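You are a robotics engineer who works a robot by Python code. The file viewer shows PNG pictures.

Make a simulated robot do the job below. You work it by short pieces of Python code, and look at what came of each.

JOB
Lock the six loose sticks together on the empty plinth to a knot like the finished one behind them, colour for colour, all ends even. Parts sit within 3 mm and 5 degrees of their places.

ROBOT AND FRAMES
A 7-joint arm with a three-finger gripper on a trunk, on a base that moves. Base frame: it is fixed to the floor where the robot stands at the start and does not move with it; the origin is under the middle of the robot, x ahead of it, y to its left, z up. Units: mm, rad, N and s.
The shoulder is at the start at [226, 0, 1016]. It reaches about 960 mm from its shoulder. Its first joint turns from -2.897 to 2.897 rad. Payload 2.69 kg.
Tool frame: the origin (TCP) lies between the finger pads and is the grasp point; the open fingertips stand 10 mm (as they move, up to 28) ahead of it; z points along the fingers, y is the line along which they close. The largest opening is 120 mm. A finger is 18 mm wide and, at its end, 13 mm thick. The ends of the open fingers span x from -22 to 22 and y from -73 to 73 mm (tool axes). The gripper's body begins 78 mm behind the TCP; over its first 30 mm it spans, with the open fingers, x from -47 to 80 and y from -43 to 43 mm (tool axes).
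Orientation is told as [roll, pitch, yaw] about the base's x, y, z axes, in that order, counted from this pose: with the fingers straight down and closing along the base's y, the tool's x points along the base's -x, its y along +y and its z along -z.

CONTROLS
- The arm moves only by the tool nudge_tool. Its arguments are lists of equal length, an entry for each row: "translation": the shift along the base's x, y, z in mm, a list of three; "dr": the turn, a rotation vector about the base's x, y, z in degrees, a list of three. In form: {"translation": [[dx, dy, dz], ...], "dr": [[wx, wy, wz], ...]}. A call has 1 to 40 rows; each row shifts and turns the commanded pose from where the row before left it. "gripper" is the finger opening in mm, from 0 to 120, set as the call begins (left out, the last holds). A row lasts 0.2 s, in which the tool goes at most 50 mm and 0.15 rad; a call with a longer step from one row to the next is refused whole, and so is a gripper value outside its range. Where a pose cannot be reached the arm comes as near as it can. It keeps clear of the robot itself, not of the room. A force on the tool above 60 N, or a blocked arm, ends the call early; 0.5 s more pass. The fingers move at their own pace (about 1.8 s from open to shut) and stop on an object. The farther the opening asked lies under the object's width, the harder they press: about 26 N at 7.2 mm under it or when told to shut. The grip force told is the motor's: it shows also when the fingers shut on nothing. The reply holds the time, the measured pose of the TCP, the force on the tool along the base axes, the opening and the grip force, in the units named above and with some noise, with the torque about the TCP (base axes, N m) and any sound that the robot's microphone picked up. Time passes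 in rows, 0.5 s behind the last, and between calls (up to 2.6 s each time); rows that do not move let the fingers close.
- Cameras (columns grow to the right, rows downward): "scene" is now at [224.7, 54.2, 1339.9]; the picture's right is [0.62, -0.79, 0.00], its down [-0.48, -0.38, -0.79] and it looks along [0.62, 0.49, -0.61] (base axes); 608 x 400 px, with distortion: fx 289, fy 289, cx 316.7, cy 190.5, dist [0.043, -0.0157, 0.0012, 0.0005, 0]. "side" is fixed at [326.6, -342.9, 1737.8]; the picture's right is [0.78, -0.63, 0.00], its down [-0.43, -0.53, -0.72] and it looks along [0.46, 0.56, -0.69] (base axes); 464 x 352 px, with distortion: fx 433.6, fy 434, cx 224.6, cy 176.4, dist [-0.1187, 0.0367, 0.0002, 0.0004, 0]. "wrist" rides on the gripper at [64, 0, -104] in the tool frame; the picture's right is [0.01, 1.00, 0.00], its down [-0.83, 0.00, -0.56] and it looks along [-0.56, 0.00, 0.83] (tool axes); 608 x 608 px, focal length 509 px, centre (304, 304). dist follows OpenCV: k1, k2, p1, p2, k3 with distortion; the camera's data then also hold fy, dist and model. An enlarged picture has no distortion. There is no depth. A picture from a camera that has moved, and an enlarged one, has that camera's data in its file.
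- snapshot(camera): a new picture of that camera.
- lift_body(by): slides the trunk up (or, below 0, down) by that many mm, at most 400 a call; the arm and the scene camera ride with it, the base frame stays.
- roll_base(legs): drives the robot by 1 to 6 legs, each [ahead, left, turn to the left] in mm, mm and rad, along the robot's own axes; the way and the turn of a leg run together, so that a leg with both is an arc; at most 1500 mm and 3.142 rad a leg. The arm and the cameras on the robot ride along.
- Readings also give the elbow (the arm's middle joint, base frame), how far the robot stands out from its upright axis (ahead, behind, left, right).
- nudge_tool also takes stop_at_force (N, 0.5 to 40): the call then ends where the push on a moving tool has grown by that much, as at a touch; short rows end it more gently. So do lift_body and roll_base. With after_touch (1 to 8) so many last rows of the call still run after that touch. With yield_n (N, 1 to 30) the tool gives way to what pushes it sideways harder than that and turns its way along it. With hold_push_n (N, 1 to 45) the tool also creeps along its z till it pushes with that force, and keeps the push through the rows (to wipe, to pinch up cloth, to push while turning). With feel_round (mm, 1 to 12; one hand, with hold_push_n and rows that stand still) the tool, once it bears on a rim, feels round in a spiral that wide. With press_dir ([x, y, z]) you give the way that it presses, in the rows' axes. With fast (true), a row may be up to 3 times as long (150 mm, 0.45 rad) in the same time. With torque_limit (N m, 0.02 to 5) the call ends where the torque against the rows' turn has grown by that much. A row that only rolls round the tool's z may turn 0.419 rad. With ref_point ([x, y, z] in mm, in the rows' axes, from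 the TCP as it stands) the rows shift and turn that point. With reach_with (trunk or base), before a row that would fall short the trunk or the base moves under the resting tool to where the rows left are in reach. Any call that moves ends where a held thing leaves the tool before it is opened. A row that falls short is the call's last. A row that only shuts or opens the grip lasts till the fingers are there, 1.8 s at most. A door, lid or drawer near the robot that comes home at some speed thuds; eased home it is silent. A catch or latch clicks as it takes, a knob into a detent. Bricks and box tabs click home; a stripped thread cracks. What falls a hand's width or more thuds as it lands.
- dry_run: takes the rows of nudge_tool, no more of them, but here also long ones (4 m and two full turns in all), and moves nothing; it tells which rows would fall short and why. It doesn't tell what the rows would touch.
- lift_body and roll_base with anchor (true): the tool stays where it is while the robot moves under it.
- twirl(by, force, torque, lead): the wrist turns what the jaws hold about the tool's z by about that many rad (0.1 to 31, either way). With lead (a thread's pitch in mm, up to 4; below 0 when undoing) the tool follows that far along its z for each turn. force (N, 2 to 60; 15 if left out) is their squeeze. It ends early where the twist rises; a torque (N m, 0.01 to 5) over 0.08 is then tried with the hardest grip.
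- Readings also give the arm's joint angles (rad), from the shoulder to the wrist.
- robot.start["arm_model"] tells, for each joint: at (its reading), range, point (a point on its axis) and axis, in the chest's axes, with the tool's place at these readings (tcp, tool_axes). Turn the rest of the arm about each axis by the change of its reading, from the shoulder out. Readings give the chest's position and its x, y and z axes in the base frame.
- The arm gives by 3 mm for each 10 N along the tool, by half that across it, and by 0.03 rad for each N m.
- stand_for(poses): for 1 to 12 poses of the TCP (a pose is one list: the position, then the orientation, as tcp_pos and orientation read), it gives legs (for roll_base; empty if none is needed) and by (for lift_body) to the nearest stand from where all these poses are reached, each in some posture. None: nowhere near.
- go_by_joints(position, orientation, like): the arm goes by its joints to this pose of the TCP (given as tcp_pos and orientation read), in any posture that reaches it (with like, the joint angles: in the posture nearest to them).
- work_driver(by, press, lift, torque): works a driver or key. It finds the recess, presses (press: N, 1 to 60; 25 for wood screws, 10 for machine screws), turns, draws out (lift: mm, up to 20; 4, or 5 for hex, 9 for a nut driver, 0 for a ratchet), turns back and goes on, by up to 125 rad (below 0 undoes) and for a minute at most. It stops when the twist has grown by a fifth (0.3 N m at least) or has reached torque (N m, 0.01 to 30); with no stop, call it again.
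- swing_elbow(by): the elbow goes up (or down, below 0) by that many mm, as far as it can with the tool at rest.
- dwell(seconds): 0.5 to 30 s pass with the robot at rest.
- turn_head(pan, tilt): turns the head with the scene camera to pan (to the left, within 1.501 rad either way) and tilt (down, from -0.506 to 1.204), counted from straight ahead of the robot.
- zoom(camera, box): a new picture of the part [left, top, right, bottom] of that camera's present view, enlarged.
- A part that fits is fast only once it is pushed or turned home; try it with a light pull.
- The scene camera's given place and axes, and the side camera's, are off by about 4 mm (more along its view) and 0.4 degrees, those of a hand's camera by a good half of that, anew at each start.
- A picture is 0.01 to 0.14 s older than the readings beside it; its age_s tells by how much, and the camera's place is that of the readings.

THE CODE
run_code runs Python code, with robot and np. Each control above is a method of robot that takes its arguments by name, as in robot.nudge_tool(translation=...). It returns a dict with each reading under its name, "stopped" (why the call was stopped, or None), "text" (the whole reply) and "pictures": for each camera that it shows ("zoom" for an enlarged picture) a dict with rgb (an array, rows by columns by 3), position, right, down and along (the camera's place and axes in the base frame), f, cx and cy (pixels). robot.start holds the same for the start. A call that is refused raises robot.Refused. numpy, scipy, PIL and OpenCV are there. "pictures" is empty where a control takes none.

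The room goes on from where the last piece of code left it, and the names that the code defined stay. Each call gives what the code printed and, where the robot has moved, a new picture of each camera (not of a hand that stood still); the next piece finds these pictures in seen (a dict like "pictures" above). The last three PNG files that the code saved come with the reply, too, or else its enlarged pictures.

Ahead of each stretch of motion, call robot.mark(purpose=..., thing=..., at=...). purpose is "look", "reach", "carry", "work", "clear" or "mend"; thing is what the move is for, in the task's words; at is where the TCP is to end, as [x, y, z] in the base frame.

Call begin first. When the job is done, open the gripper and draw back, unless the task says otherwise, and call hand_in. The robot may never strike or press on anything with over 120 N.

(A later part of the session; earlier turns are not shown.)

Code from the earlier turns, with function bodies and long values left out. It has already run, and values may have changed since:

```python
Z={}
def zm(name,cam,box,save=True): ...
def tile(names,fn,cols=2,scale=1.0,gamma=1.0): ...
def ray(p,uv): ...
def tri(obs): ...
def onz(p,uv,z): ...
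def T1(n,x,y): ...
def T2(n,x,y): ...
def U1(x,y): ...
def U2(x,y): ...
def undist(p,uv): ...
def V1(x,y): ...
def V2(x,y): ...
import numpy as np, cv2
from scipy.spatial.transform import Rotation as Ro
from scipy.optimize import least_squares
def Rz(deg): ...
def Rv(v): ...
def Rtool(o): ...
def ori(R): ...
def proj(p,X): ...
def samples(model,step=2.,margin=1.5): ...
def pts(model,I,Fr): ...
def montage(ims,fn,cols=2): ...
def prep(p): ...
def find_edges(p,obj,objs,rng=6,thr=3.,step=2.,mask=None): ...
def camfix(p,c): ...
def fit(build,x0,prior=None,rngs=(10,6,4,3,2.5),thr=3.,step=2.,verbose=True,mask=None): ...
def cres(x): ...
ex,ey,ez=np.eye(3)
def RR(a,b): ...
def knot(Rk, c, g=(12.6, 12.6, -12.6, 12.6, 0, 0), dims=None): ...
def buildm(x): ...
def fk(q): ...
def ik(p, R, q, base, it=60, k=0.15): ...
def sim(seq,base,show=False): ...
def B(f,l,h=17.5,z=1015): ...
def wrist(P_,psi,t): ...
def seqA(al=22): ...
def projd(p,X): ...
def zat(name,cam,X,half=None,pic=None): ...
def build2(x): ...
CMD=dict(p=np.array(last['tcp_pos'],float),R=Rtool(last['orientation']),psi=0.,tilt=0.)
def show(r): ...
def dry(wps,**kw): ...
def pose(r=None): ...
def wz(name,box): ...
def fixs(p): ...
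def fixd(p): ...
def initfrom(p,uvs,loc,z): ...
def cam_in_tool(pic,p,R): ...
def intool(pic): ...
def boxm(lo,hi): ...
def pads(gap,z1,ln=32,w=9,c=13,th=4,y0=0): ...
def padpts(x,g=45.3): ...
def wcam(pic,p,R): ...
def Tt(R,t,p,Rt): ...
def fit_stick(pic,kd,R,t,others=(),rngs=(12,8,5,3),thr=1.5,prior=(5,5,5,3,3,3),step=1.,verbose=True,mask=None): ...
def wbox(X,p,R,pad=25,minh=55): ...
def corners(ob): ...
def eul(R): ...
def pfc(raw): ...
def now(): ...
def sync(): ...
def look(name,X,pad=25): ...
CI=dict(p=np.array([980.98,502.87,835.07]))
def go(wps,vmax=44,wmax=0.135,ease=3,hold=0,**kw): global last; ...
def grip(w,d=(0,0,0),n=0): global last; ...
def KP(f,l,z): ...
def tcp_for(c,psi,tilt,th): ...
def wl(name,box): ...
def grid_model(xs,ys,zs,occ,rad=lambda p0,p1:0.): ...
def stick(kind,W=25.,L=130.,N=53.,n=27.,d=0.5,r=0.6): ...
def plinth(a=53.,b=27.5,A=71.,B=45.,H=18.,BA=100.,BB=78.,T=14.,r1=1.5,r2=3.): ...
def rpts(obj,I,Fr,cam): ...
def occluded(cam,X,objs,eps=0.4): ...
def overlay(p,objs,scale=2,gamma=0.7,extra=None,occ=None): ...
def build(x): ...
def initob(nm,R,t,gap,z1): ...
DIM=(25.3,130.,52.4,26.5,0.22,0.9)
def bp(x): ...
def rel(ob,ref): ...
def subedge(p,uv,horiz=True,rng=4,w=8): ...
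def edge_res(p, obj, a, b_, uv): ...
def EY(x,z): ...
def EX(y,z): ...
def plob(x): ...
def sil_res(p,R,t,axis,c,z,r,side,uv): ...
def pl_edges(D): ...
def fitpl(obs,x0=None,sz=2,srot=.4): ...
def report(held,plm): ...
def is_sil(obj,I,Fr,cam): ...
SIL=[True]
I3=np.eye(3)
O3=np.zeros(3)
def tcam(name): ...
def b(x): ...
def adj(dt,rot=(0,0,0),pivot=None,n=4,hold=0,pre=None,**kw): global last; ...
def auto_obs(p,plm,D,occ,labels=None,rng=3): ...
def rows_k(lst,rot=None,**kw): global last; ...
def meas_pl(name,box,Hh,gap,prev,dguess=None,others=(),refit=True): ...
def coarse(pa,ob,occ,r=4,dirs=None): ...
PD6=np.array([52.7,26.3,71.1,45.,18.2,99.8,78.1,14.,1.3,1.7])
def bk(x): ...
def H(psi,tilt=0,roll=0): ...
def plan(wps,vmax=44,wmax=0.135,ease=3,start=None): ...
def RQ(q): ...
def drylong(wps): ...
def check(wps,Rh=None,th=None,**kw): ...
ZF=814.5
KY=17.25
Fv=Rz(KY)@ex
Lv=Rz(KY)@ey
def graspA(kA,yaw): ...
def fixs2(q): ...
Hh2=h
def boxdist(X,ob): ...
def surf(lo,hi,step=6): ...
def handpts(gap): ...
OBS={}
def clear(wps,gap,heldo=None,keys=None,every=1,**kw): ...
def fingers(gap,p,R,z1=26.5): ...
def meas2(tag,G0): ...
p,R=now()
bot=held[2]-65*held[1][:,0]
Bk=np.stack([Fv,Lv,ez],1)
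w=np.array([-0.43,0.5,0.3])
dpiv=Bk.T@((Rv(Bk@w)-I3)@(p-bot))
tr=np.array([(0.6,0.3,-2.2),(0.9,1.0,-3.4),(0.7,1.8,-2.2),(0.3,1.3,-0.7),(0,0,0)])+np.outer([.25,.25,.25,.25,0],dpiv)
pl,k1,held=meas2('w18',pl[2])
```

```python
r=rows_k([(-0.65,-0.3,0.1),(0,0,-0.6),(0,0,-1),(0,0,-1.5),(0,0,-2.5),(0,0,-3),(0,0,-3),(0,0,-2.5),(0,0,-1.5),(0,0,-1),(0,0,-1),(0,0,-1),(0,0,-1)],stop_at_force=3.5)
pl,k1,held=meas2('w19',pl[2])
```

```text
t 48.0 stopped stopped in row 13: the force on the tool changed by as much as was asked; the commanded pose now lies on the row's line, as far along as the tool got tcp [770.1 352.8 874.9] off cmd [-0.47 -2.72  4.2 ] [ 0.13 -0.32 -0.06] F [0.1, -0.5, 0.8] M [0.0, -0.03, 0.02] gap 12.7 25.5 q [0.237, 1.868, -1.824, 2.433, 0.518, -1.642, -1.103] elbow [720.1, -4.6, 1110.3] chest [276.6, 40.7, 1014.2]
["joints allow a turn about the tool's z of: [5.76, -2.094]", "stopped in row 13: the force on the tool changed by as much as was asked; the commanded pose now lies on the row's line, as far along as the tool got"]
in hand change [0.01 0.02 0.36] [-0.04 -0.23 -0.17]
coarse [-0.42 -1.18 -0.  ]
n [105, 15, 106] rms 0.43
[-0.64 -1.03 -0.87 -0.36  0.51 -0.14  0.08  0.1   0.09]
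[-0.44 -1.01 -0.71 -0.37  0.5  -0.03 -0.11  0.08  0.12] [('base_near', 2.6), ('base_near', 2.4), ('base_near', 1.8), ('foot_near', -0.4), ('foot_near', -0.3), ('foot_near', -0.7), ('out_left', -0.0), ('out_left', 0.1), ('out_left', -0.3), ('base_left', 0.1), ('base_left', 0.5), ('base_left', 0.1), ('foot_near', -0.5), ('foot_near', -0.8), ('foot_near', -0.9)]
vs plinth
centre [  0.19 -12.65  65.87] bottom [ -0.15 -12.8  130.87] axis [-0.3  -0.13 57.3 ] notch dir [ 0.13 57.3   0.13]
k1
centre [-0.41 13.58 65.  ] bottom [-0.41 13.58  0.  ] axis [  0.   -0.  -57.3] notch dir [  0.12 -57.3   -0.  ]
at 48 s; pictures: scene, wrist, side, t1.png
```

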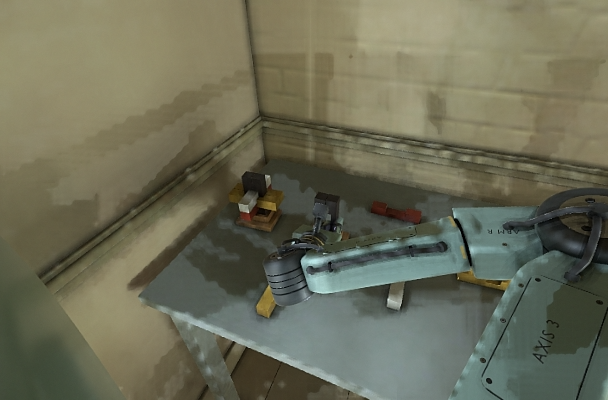

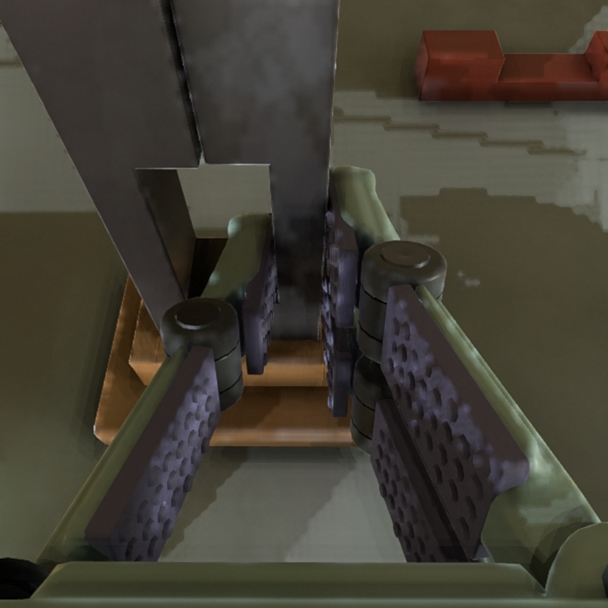

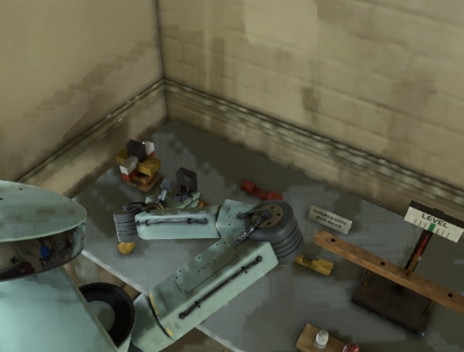

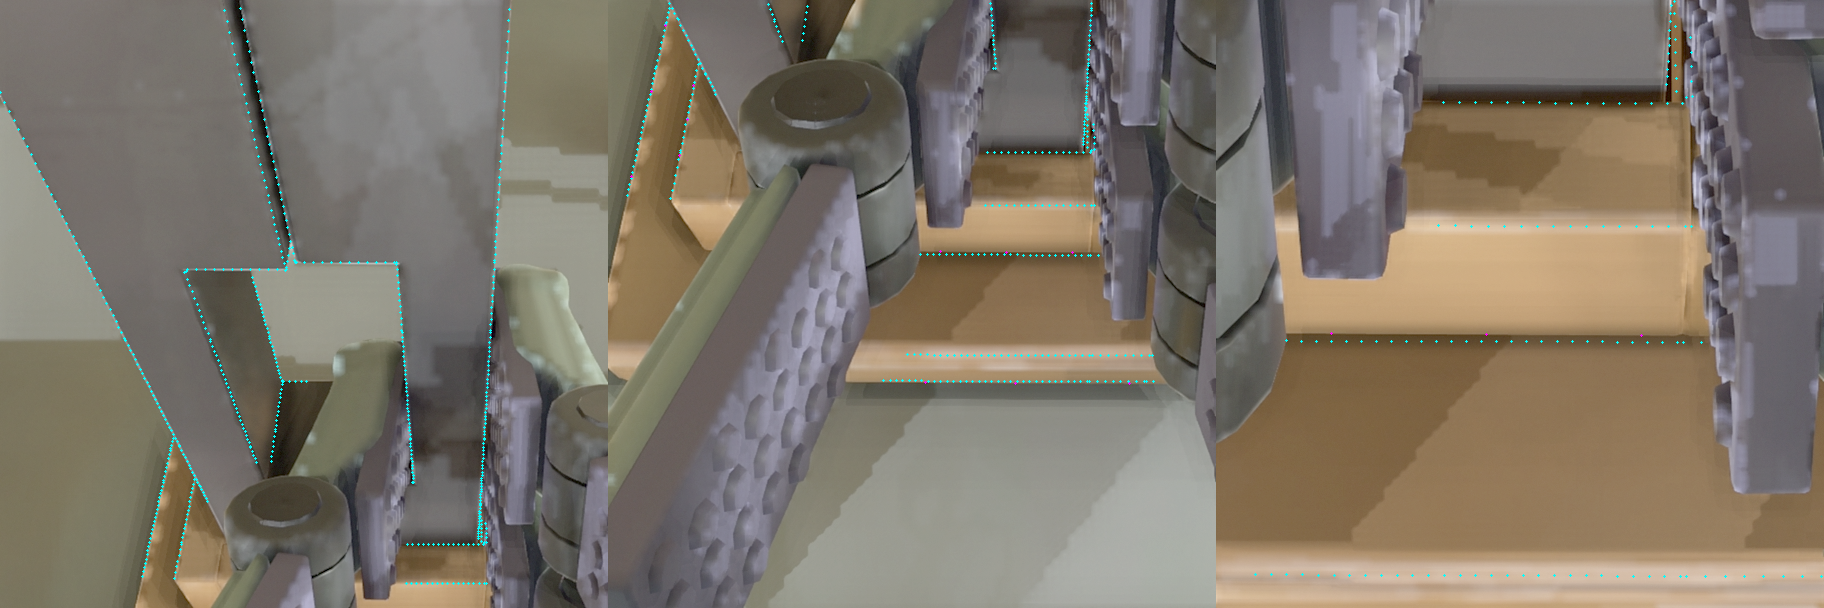

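```python
OBS['k1']=[(stick('k',*DIM),Rz(KY)@RR(-ez,-ey),KP(-.3,13.5,ZF+65)),(stick('k',*DIM),Rz(KY)@RR(ez,ey),KP(0,-12.7,ZF+65))]
OBS['red']=[(stick('r',*DIM),Rz(-72.2),np.array([982.,287.6,812.7]))]
OBS['sign']=[(boxm([-20,-62,0],[20,62,42]),Rz(18.5),np.array([1068.,92.,790.]))]
CMD.update(psi=197.25,tilt=-65.3,roll=0);CMD['p']=(CMD['p']+now()[0])/2
def graspE(c,yaw,tilt,s=46,h=None):
    # grip at the rear end block; the stick runs ahead along yaw
    h=h if h is not None else 22*np.sin(np.radians(tilt))+2.2
    tip=np.array(c,float)-s*(Rz(yaw)@ex);tip[2]=c[2]-12.65+h;return tip-26.5*H(yaw,tilt)[:,2]
gR=graspE([982,287.6,812.9],107.8,18);preR=gR-50*H(107.8,18)[:,2];print(gR,preR)
zt_=H(197.25,-65.3)[:,2];out1=CMD['p']-30*zt_
s0=dict(CMD);CMD['p']=out1
w5=[(out1-50*Lv+[0,0,42]+4*Fv,188,-52),(np.array([905,235,945]),145,-14),(preR+[-6,0,12],111,16),(preR,107.8,18)]
clear(w5,30,None,['plinth','k1','red','sign','beam','table']);CMD.update(s0)
```

```text
[998.57 236.01 834.45] [1003.29  221.29  882.  ]
keys ['plinth', 'k1', 'red', 'sign', 'beam', 'table']
[746. 338. 896. 196. -63.   0.] hand [35, 7, 183, 307, 309, 64]
[752. 321. 912. 193. -59.   0.] hand [57, 6, 188, 297, 292, 79]
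[761. 301. 929. 188. -53.   0.] hand [73, 19, 191, 282, 268, 95]
[775. 288. 933. 183. -47.   0.] hand [80, 32, 181, 266, 248, 99]
[792. 276. 937. 178. -42.   0.] hand [89, 39, 170, 249, 229, 102]
[811. 265. 940. 172. -36.   0.] hand [100, 50, 157, 230, 212, 105]
[832. 256. 942. 166. -32.   0.] hand [111, 60, 144, 212, 196, 107]
[854. 249. 943. 160. -27.   0.] hand [125, 67, 132, 195, 181, 109]
[875. 242. 944. 154. -22.   0.] hand [138, 79, 122, 179, 169, 111]
[894. 237. 945. 148. -17.   0.] hand [150, 96, 111, 164, 161, 113]
[912. 234. 945. 143. -12.   0.] hand [160, 119, 102, 151, 156, 114]
[929. 230. 941. 137.  -7.   0.] hand [164, 141, 94, 138, 153, 112]
[945. 227. 935. 131.  -1.   0.] hand [168, 158, 84, 124, 150, 108]
[961. 224. 926. 126.   4.   0.] hand [170, 171, 73, 110, 146, 98]
[976. 223. 915. 120.   9.   0.] hand [171, 183, 61, 95, 135, 85]
[990. 221. 901. 114.  14.   0.] hand [173, 194, 48, 83, 123, 70]
[999. 221. 891. 110.  17.   0.] hand [174, 200, 37, 76, 117, 59]
[1003.  221.  882.  108.   18.    0.] hand [174, 202, 28, 72, 113, 50]
18 every row is in reach
at 48 s; pictures: scene, wrist, side
```

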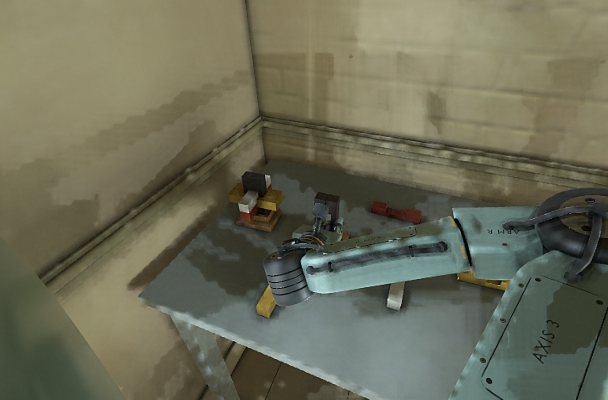

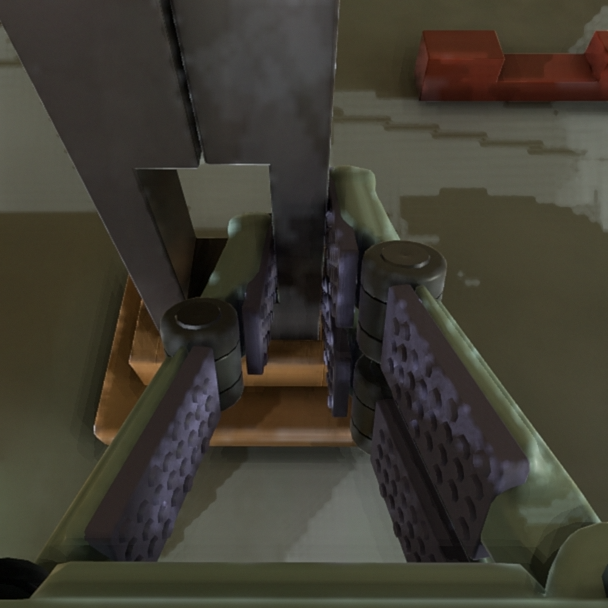

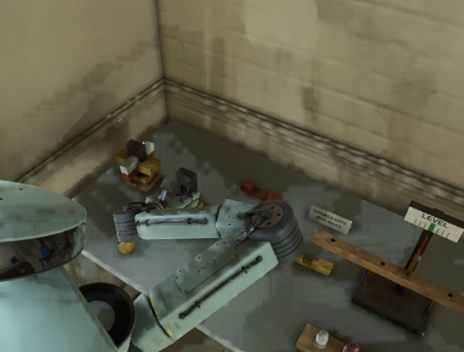

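```python
out1=CMD['p']-40*zt_
print(robot.dry_run(translation=[(-40*zt_).tolist()],dr=[[0,0,0]])['text'])
r=rows_k([(-0.45,0,0.1)])
robot.mark(purpose='clear',thing='second black stick',at=out1.round(1).tolist())
r=grip(21)
out1=CMD['p']-40*zt_
r=go([(out1,197.25,-65.3,0,np.degrees(Ro.from_matrix(CMD['R']@H(197.25,-65.3).T).as_rotvec()))],vmax=14,ease=2)
```

```text
every row is in reach
t 48.2 stopped None tcp [770.1 352.8 874.9] off cmd [ 0.53 -1.12 -0.27] [0. 0. 0.] F [0.4, 0.3, -0.1] M [0.0, -0.01, -0.01] gap 12.7 25.9 q [0.237, 1.868, -1.824, 2.433, 0.518, -1.642, -1.103] elbow [720.1, -4.6, 1110.3] chest [276.6, 40.7, 1014.2]
["joints allow a turn about the tool's z of: [5.76, -2.094]"]
t 49.0 stopped None tcp [770.1 352.8 874.9] off cmd [ 0.53 -1.12 -0.27] [0. 0. 0.] F [0.4, -0.7, -0.3] M [-0.01, 0.01, 0.02] gap 20.8 0.0 q [0.237, 1.868, -1.824, 2.433, 0.518, -1.642, -1.103] elbow [720.1, -4.6, 1110.3] chest [276.7, 40.7, 1014.2]
['mean force: [0.02, 0.0, 0.18]', "joints allow a turn about the tool's z of: [5.76, -2.094]"]
t 50.2 stopped None tcp [735.3 342.4 891.6] off cmd [ 0.44 -0.74 -0.28] [-0. -0. -0.] F [1.3, 0.5, -0.4] M [0.0, 0.01, 0.03] gap 20.8 0.0 q [0.227, 1.881, -1.761, 2.527, 0.583, -1.744, -1.073] elbow [718.8, -1.0, 1114.9] chest [276.7, 40.7, 1014.2]
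["joints allow a turn about the tool's z of: [5.76, -2.094]"]
  off internal [ 0.34  0.51 -0.11] rows 4
at 50 s; pictures: scene, wrist, side
```

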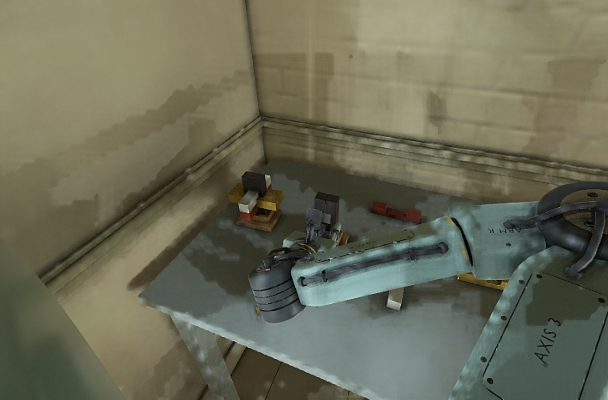

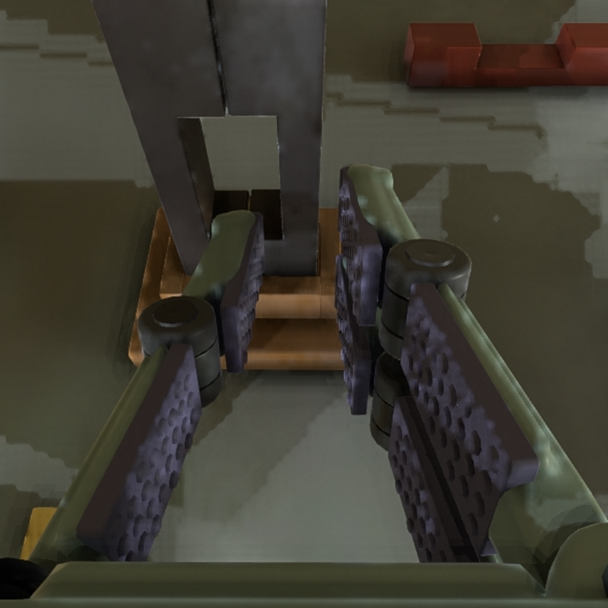

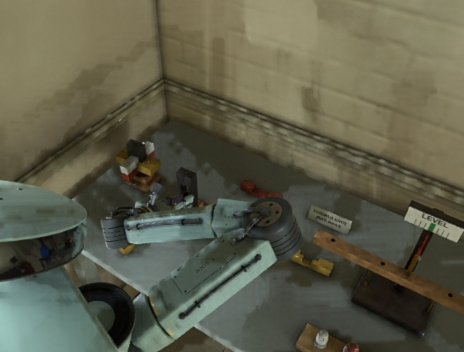

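```python
pa=wl('w20',[85,0,385,300]);p,R=pfc(Z['w20']);fg=fingers(20.8,p,R);SIL[0]=True
def b2(x):
    Rp=Rv(x[3:6])@Rz(KY);tp=KP(0,0,ZF)+x[:3];kq=stick('k',x[8],130,x[9],26.5,x[10],.9)
    return [pa],[(kq,Rp@RR(-ez,-ey),tp+Rp@np.array([-x[7]/2,x[6],65])),(kq,Rp@RR(ez,ey),tp+Rp@np.array([x[7]/2,-x[6],65])),(plinth(*PD6),Rp,tp-Rp@np.array([0,.4,0]))]+fg,[(0,0),(0,1),(0,2)]
x0=np.r_[np.zeros(6),13.1,0,25.3,52.4,.22];o=b2(x0)[1];d=coarse(pa,o[1],[o[0]]+o[2:],3);x0[:3]=d
x,s_,M=fit(b2,x0,prior=lambda x:(x-x0)/np.array([3,3,2,.3,.3,.5,.5,.5,.1,.5,.3]),rngs=(6,4,3),thr=3,step=1);print(x,s_)
montage([overlay(pa,b2(x)[1][:3],2,0.55,occ=fg)],'t1.png',1)
w5=[(CMD['p']-45*Lv+[0,0,42]+3*Fv,188,-52),(np.array([905,235,945]),145,-14),(preR+[-6,0,12],111,16),(preR,107.8,18)]
clear(w5,40,None,['plinth','k1','red','sign','beam','table'])
```

```text
n [140, 178, 98] rms 0.5
[ 1.18  0.18 -2.14 -0.47  0.67  0.06 12.97  0.59 25.48 52.56  0.35] [0.16 0.11 0.18 0.04 0.06 0.09 0.03 0.09 0.05 0.14 0.03]
keys ['plinth', 'k1', 'red', 'sign', 'beam', 'table']
[737. 336. 900. 196. -63.   0.] hand [44, 17, 193, 311, 307, 68]
[741. 321. 917. 193. -59.   0.] hand [64, 16, 200, 303, 291, 84]
[750. 302. 933. 188. -53.   0.] hand [78, 15, 203, 291, 269, 99]
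[763. 289. 937. 183. -47.   0.] hand [80, 28, 192, 276, 250, 102]
[781. 277. 939. 178. -42.   0.] hand [87, 35, 178, 257, 230, 104]
[802. 267. 941. 172. -36.   0.] hand [96, 42, 163, 238, 212, 106]
[825. 257. 943. 166. -32.   0.] hand [107, 58, 147, 218, 195, 108]
[849. 249. 944. 160. -27.   0.] hand [121, 68, 133, 199, 179, 110]
[873. 243. 945. 154. -22.   0.] hand [135, 79, 121, 181, 167, 111]
[894. 237. 945. 148. -17.   0.] hand [149, 96, 110, 165, 157, 113]
[912. 234. 945. 143. -12.   0.] hand [161, 120, 101, 152, 152, 114]
[929. 230. 941. 137.  -7.   0.] hand [166, 141, 92, 139, 149, 112]
[946. 227. 935. 131.  -1.   0.] hand [168, 159, 83, 125, 146, 108]
[961. 224. 926. 126.   4.   0.] hand [170, 172, 73, 111, 142, 98]
[976. 222. 915. 120.   9.   0.] hand [171, 183, 61, 96, 135, 85]
[990. 221. 901. 114.  14.   0.] hand [171, 193, 48, 84, 123, 70]
[999. 221. 891. 110.  17.   0.] hand [172, 197, 37, 77, 117, 59]
[1003.  221.  882.  108.   18.    0.] hand [172, 200, 29, 73, 113, 50]
18 every row is in reach
at 50 s; pictures: scene, wrist, side, t1.png
```

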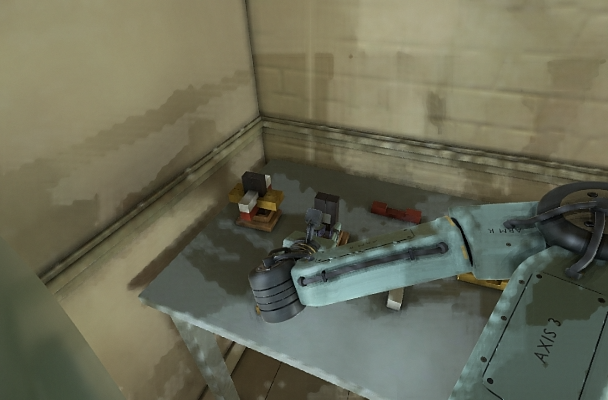

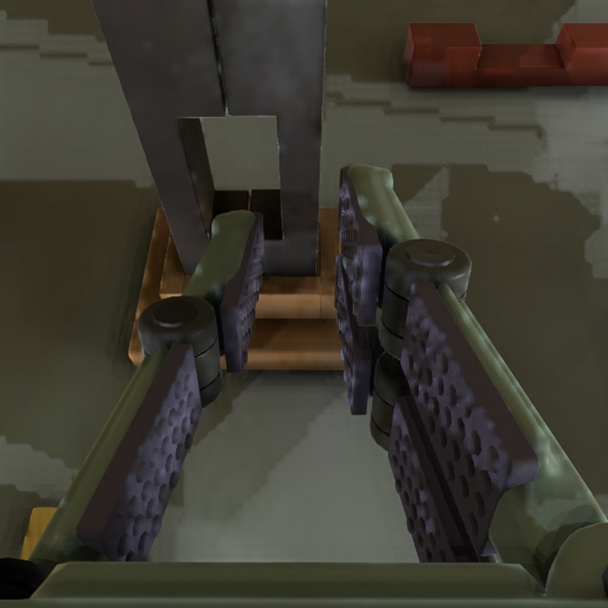

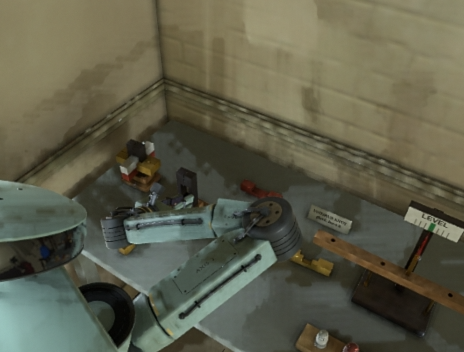

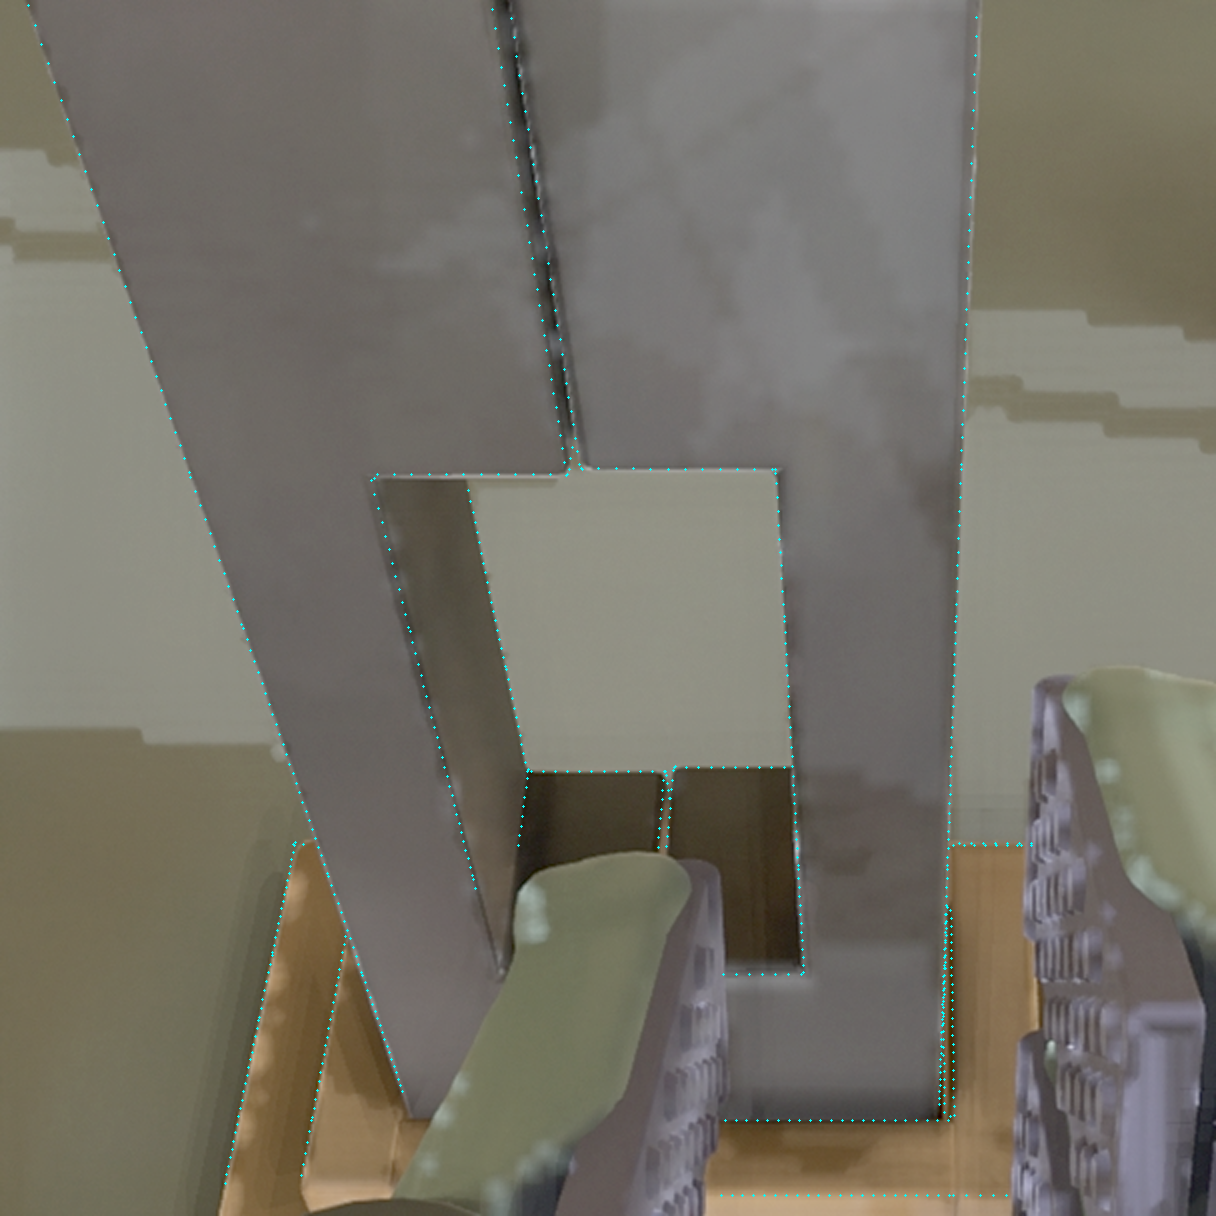

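View /workdir/runs/start0/t1.png

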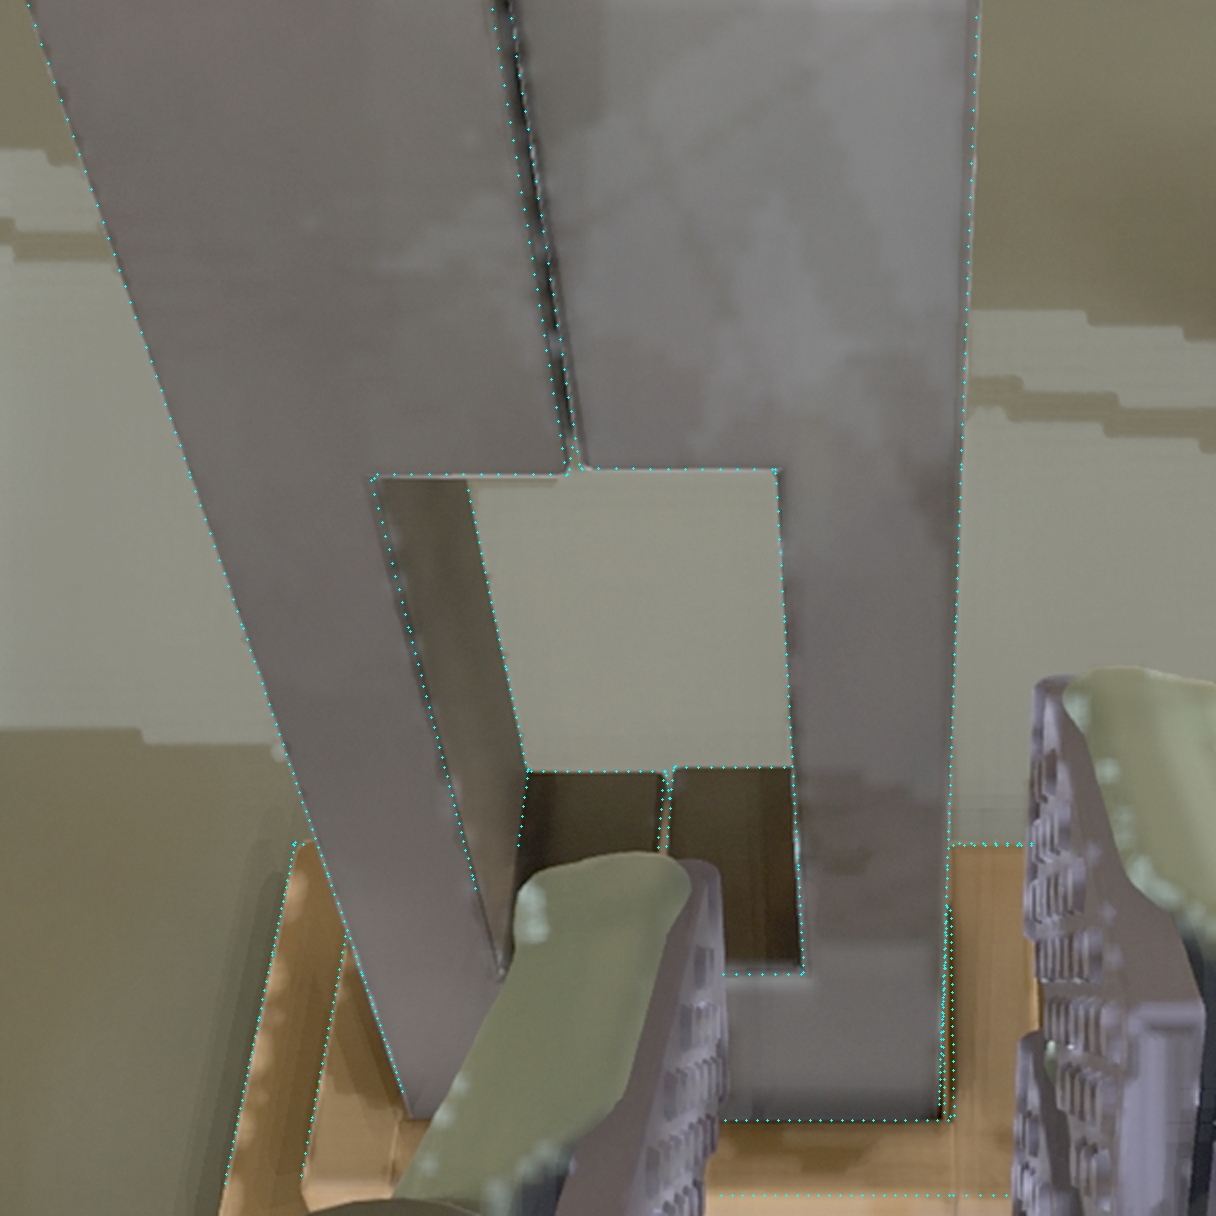

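```python
DIM=(25.4,130.,52.6,26.6,0.3,0.9)
robot.mark(purpose='reach',thing='red stick',at=gR.round(1).tolist())
r=go(w5,gripper=52,ease=4,hold=1)
```

```text
t 54.4 stopped None tcp [1004.4  221.   882.7] off cmd [ 1.11 -0.29  0.7 ] [0.16 0.4  0.65] F [0.7, -0.5, -0.4] M [0.0, -0.02, -0.01] gap 52.1 0.3 q [0.316, 1.597, -1.332, 0.988, 1.763, -1.672, -1.18] elbow [731.0, -37.1, 1032.0] chest [276.5, 41.2, 1014.8]
["joints allow a turn about the tool's z of: [4.189, -1.745]"]
  off internal [1.01 0.96 0.86] rows 19
at 54 s; pictures: scene, wrist, side
```

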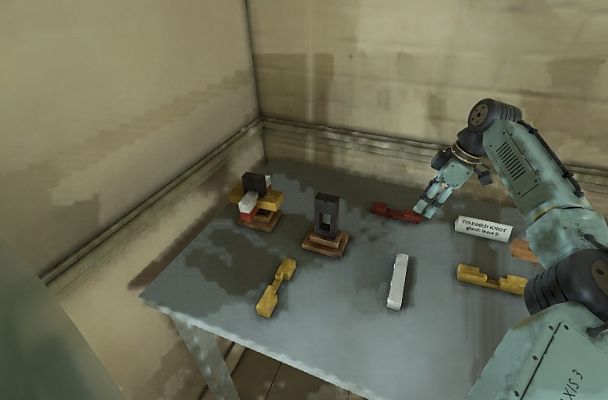

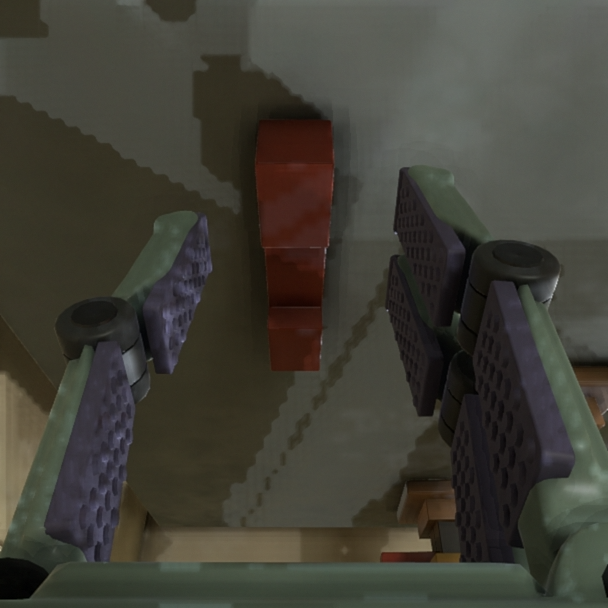

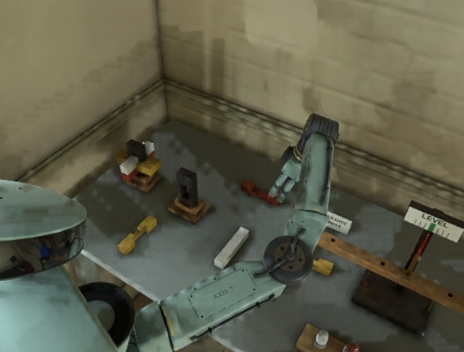

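```python
def meas_loose(tag,kd,R,t,gap,srch=6):
    ob=(stick(kd,*DIM),R,np.array(t,float));p,Rt=now();fg=fingers(gap,p,Rt,25);SIL[0]=False
    pa=look(tag,corners(ob),30);p,Rt=pfc(Z[tag])
    d=coarse(pa,ob,fg,srch);ob,M=fit_stick(pa,kd,ob[1],ob[2]+d,fg,rngs=(8,5,4,3),thr=2.5,prior=(3,3,1.5,.4,.4,1),verbose=False)
    print('coarse',d,'n',len(M[0][0]),'pose',ob[2],eul(ob[1]),'hand',p,'tip in stick frame',ob[1].T@(p+26.5*Rt[:,2]-ob[2]))
    montage([overlay(pa,[ob],1,0.6,occ=fg,extra=M[0][2]),overlay(wcam(seen['wrist'],p,Rt),[ob],1,.6,occ=fg)],'t1.png',2)
    return ob,p,Rt
ob,p,R=meas_loose('w21','r',Rz(107.8),[982,287.6,812.9],52)
```

```text
coarse [3.45 2.38 0.  ] n 371 pose [985.73 289.2  813.65] [ -0.16   0.35 107.79] hand [1005.29  222.55  881.78] tip in stick frame [-61.44   1.81  42.58]
at 54 s; pictures: t1.png
```

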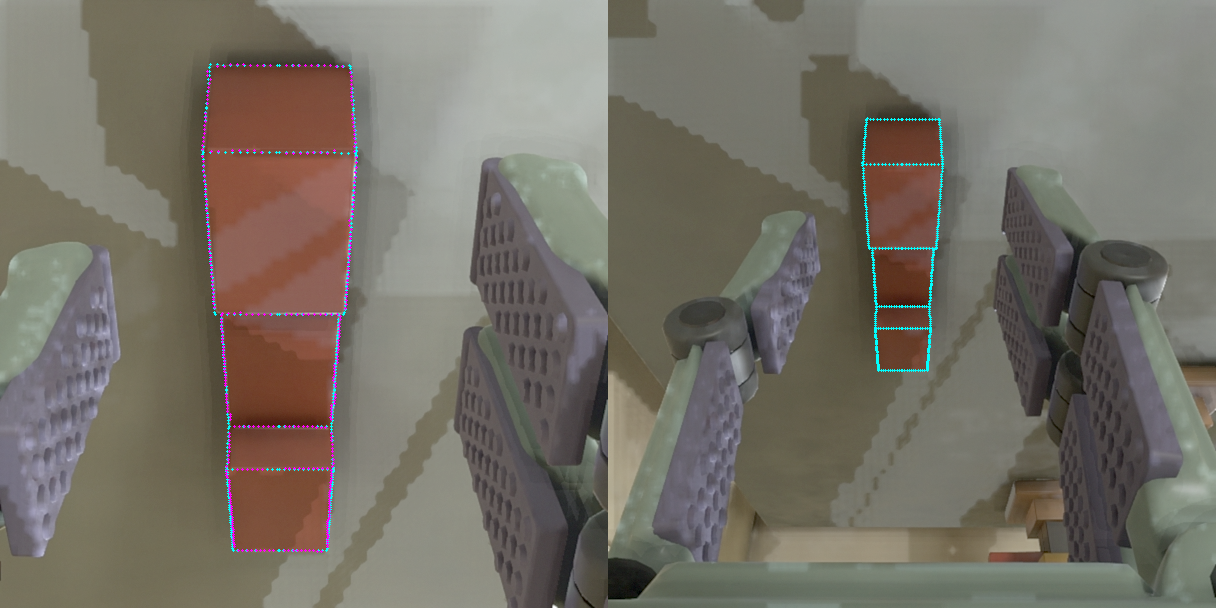

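```python
zat('s5','scene',KP(0,0,870),54,seen['scene']);zat('d5','side',KP(0,0,870),42,seen['side'])
def resync():
    p,R=now();p1_,R1_=pose();CMD['p']=(p+p1_)/2;CMD['R']=Ro.from_matrix(np.array([R,R1_])).mean().as_matrix();CI['p']=CMD['p'].copy()
resync();off=CMD['p']-p
gR=graspE(ob[2],107.8,18);print(gR)
robot.mark(purpose='reach',thing='red stick',at=gR.round(1).tolist())
r=go([(gR+off,107.8,18)],vmax=16,ease=2,gripper=46)
seen=dict(seen);seen['wrist']=robot.snapshot(camera='wrist')['pictures']['wrist']
ob,p,R=meas_loose('w22','r',ob[1],ob[2],46)
```

```text
[1002.29  237.6   835.2 ]
t 55.8 stopped None tcp [1000.4  235.2  835.6] off cmd [-1.45 -1.63 -0.06] [ 0.12 -0.42 -0.4 ] F [0.6, -0.2, 0.5] M [-0.03, 0.01, -0.01] gap 45.8 0.0 q [0.323, 1.532, -1.374, 1.051, 1.723, -1.587, -1.138] elbow [727.6, -40.7, 1012.8] chest [277.2, 41.6, 1018.2]
["joints allow a turn about the tool's z of: [4.189, -1.745]"]
  off internal [-1.45 -1.63 -0.06] rows 5
coarse [-0.27 -1.65 -0.  ] n 359 pose [985.41 287.3  814.01] [  0.35   0.12 107.79] hand [1001.69  236.34  835.92] tip in stick frame [-45.37  -0.13  -3.41]
at 56 s; pictures: scene, wrist, side, t1.png
```

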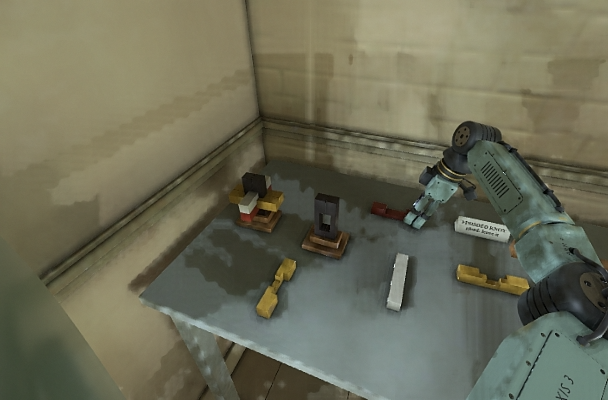

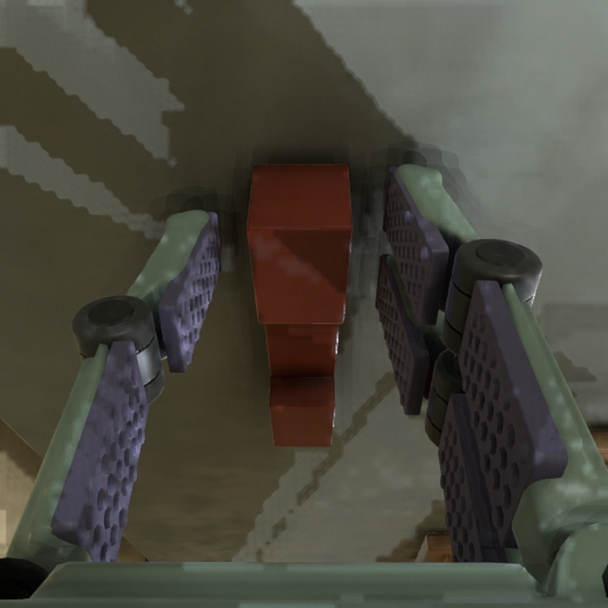

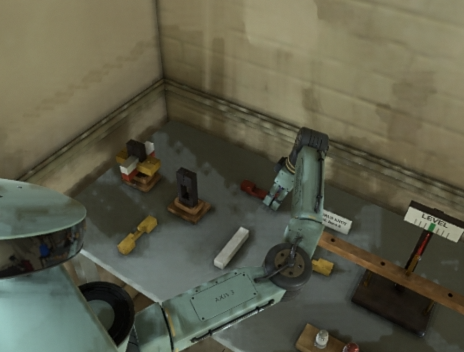

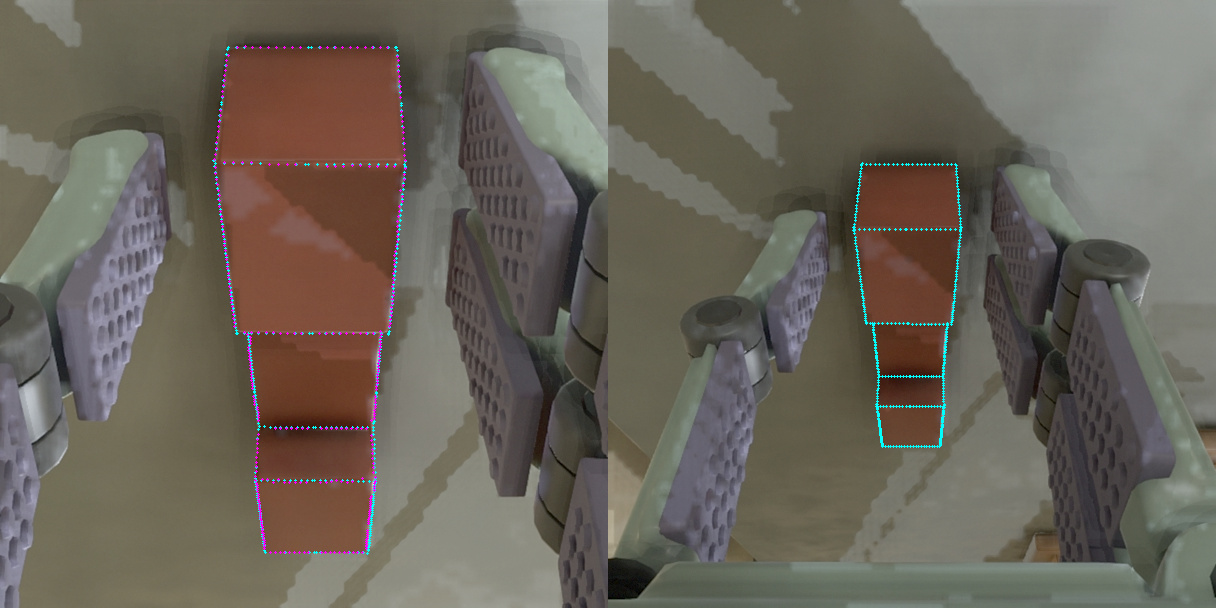

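```python
r=grip(14,(0,0,0),3)
def inhand(tag,kd,Rh,th,gap=25,box=(140,140,470,470)):
    wz(tag,list(box));fgt=fingers(gap,O3,I3);SIL[0]=False
    h,M=fit_stick(tcam(tag),kd,Rh,th,fgt,rngs=(8,5,4,3),thr=2.5,prior=(2,2,2,1,1,1),verbose=False);print('in hand',h[2],eul(h[1]),'change',h[2]-th,np.degrees(Ro.from_matrix(h[1]@Rh.T).as_rotvec()),'n',len(M[0][0]))
    return h,M
HR,M=inhand('w23','r',*Tt(ob[1],ob[2],p,R))
OBS['white']=[(stick('w',*DIM),Rz(17.66),np.array([785.,188.,812.7]))]
ZC=ZF+65
pi_=KP(-88,0.4,ZC-13+8)-H(KY,18)@HR[2];print(pi_)
w6=[(CMD['p']+[-8,-2,50],106,18),(KP(40,-175,915),75,18),(KP(-110,-85,912),38,18),(pi_-22*Fv-8*Lv+[0,0,4],20,18),(pi_,KY,18)]
clear(w6,25,HR,['plinth','k1','white','yA','beam'],vmax=40,ease=4)
```

```text
t 57.4 stopped None tcp [1000.4  235.1  835.5] off cmd [-1.45 -1.73 -0.16] [ 0.12 -0.42 -0.4 ] F [-0.2, 0.1, -0.4] M [0.02, 0.01, 0.0] gap 25.6 25.9 q [0.323, 1.532, -1.374, 1.051, 1.723, -1.587, -1.138] elbow [727.6, -40.7, 1012.8] chest [277.3, 41.6, 1018.2]
['mean force: [-0.08, 0.24, 0.05]', "joints allow a turn about the tool's z of: [4.189, -1.745]"]
in hand [-44.38   0.11  36.97] [-179.35  -18.    179.61] change [-0.16 -0.38 -0.26] [0.1  0.05 0.1 ] n 343
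[648.26 339.08 895.95]
keys ['plinth', 'k1', 'white', 'yA', 'beam']
[1001.  237.  845.  108.   18.    0.] hand [159, 186, 126, 316, 117] held [117.0, 150.2, 143.2, 275.8, 201.2]
[1000.  236.  864.  107.   18.    0.] hand [160, 187, 128, 315, 117] held [116.8, 149.1, 141.5, 274.8, 195.8]
[990. 234. 890. 105.  18.   0.] hand [161, 186, 123, 310, 111] held [118.1, 144.0, 135.5, 271.3, 188.5]
[962. 231. 903.  98.  18.   0.] hand [148, 165, 100, 290, 92] held [111.5, 130.6, 112.0, 259.9, 180.5]
[935. 228. 909.  91.  18.   0.] hand [136, 147, 80, 271, 91] held [104.3, 118.0, 89.9, 248.8, 178.4]
[907. 227. 913.  83.  18.   0.] hand [127, 129, 65, 251, 92] held [96.3, 105.3, 71.2, 237.4, 175.7]
[878. 226. 915.  76.  18.   0.] hand [120, 114, 57, 231, 103] held [87.1, 91.6, 58.4, 224.8, 178.3]
[846. 227. 915.  69.  18.   0.] hand [110, 100, 57, 208, 125] held [77.1, 75.1, 55.3, 207.6, 188.6]
[812. 233. 915.  61.  18.   0.] hand [98, 85, 61, 184, 159] held [63.6, 56.0, 55.1, 186.1, 204.6]
[778. 241. 914.  54.  18.   0.] hand [86, 72, 63, 159, 192] held [52.1, 36.0, 59.1, 162.0, 228.1]
[743. 252. 913.  47.  18.   0.] hand [84, 70, 70, 135, 229] held [46.8, 17.2, 69.5, 137.6, 256.9]
[710. 264. 912.  39.  18.   0.] hand [90, 80, 82, 115, 265] held [45.5, 6.9, 84.8, 115.0, 288.4]
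[677. 280. 910.  32.  18.   0.] hand [102, 95, 99, 95, 298] held [43.1, 6.6, 106.5, 92.3, 318.3]
[646. 301. 906.  26.  18.   0.] hand [114, 115, 125, 70, 334] held [40.8, 23.3, 135.6, 68.9, 343.3]
[630. 322. 901.  21.  18.   0.] hand [118, 123, 148, 49, 358] held [40.5, 32.3, 156.7, 52.1, 358.4]
[640. 335. 897.  18.  18.   0.] hand [104, 108, 153, 48, 360] held [31.7, 19.3, 162.9, 46.0, 360.6]
[648. 339. 896.  17.  18.   0.] hand [96, 99, 153, 44, 358] held [29.0, 10.1, 163.9, 44.3, 360.0]
17 every row is in reach
at 57 s; pictures: scene, wrist, side, 178_zoom.png
```

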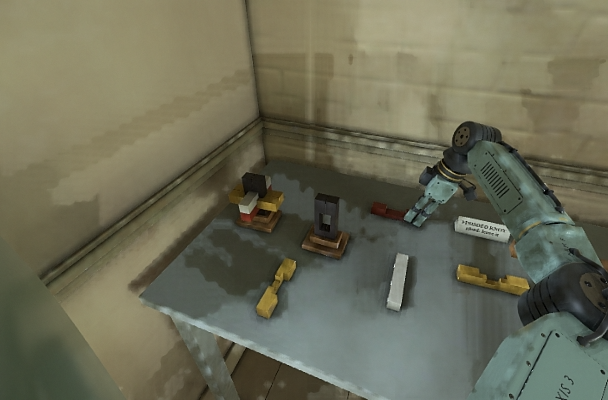

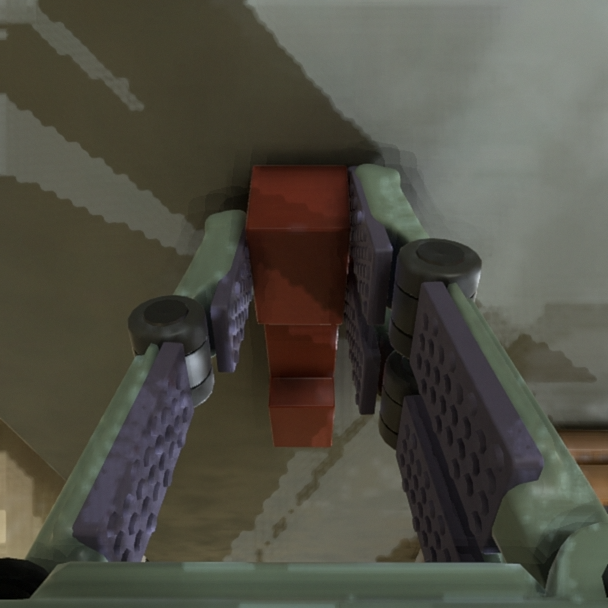

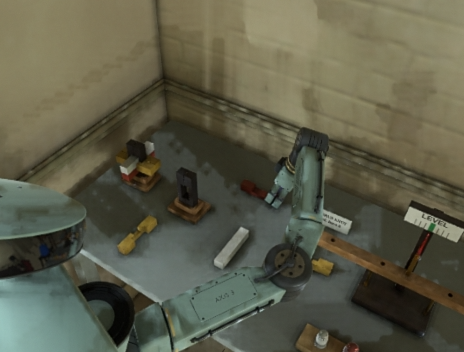

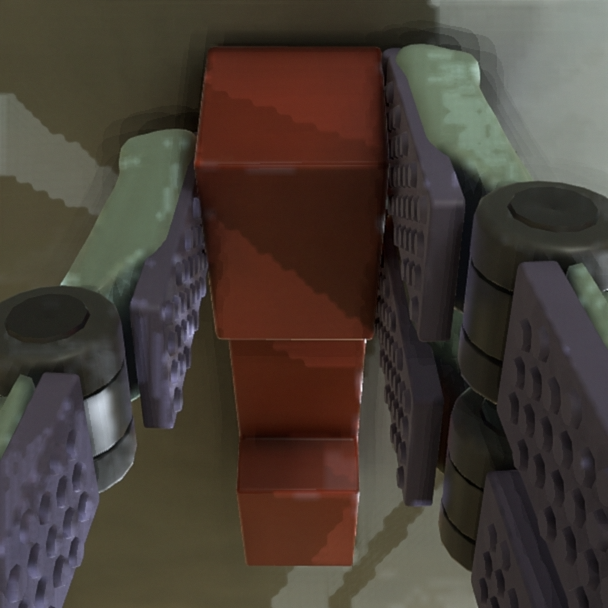

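```python
w6=[(CMD['p']+[-8,-2,50],106,18),(KP(30,-185,915),70,18),(KP(-125,-105,912),33,18),(pi_-22*Fv-12*Lv+[0,0,4],19.5,18),(pi_,KY,18)]
clear(w6,25,HR,['plinth','k1','white','yA','beam'],vmax=40,ease=4)
```

```text
keys ['plinth', 'k1', 'white', 'yA', 'beam']
[1001.  237.  845.  108.   18.    0.] hand [158, 185, 125, 316, 117] held [116.8, 150.1, 143.1, 275.6, 201.2]
[999. 236. 864. 107.  18.   0.] hand [160, 186, 127, 315, 117] held [116.6, 148.9, 141.3, 274.6, 195.9]
[990. 234. 889. 105.  18.   0.] hand [161, 186, 123, 310, 111] held [118.2, 144.2, 135.6, 271.6, 188.4]
[966. 228. 902.  98.  18.   0.] hand [152, 170, 101, 294, 90] held [113.6, 133.8, 113.9, 263.1, 177.8]
[941. 222. 908.  91.  18.   0.] hand [143, 155, 82, 279, 85] held [108.6, 124.8, 93.2, 255.5, 172.2]
[917. 218. 912.  83.  18.   0.] hand [136, 142, 67, 263, 82] held [103.2, 115.9, 74.9, 247.7, 166.5]
[891. 214. 914.  76.  18.   0.] hand [130, 131, 58, 247, 90] held [97.0, 106.6, 61.2, 239.1, 164.5]
[863. 213. 915.  69.  18.   0.] hand [125, 119, 57, 229, 106] held [89.2, 95.4, 55.6, 227.3, 170.0]
[832. 215. 915.  62.  18.   0.] hand [117, 108, 57, 209, 136] held [80.2, 81.1, 55.2, 210.5, 180.7]
[799. 218. 915.  55.  18.   0.] hand [106, 96, 58, 187, 164] held [70.2, 65.6, 54.8, 190.6, 197.8]
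[765. 224. 914.  47.  18.   0.] hand [99, 90, 60, 166, 196] held [60.8, 51.0, 55.4, 169.5, 221.9]
[730. 233. 913.  40.  18.   0.] hand [98, 92, 63, 146, 228] held [56.2, 41.9, 61.5, 148.4, 251.5]
[695. 244. 912.  33.  18.   0.] hand [104, 102, 72, 128, 259] held [51.3, 34.5, 74.9, 128.0, 278.7]
[665. 265. 909.  27.  18.   0.] hand [112, 112, 93, 104, 296] held [44.1, 26.2, 100.6, 102.3, 305.5]
[641. 294. 905.  23.  18.   0.] hand [119, 121, 122, 72, 332] held [43.0, 31.5, 130.3, 74.3, 333.3]
[631. 319. 900.  20.  18.   0.] hand [117, 123, 145, 50, 355] held [40.2, 32.3, 153.4, 54.3, 353.7]
[641. 334. 897.  18.  18.   0.] hand [104, 108, 152, 48, 359] held [31.6, 18.9, 161.7, 46.7, 359.1]
[648. 339. 896.  17.  18.   0.] hand [96, 99, 153, 44, 358] held [29.0, 10.1, 163.9, 44.3, 360.0]
18 every row is in reach
at 57 s; pictures: scene, wrist, side
```

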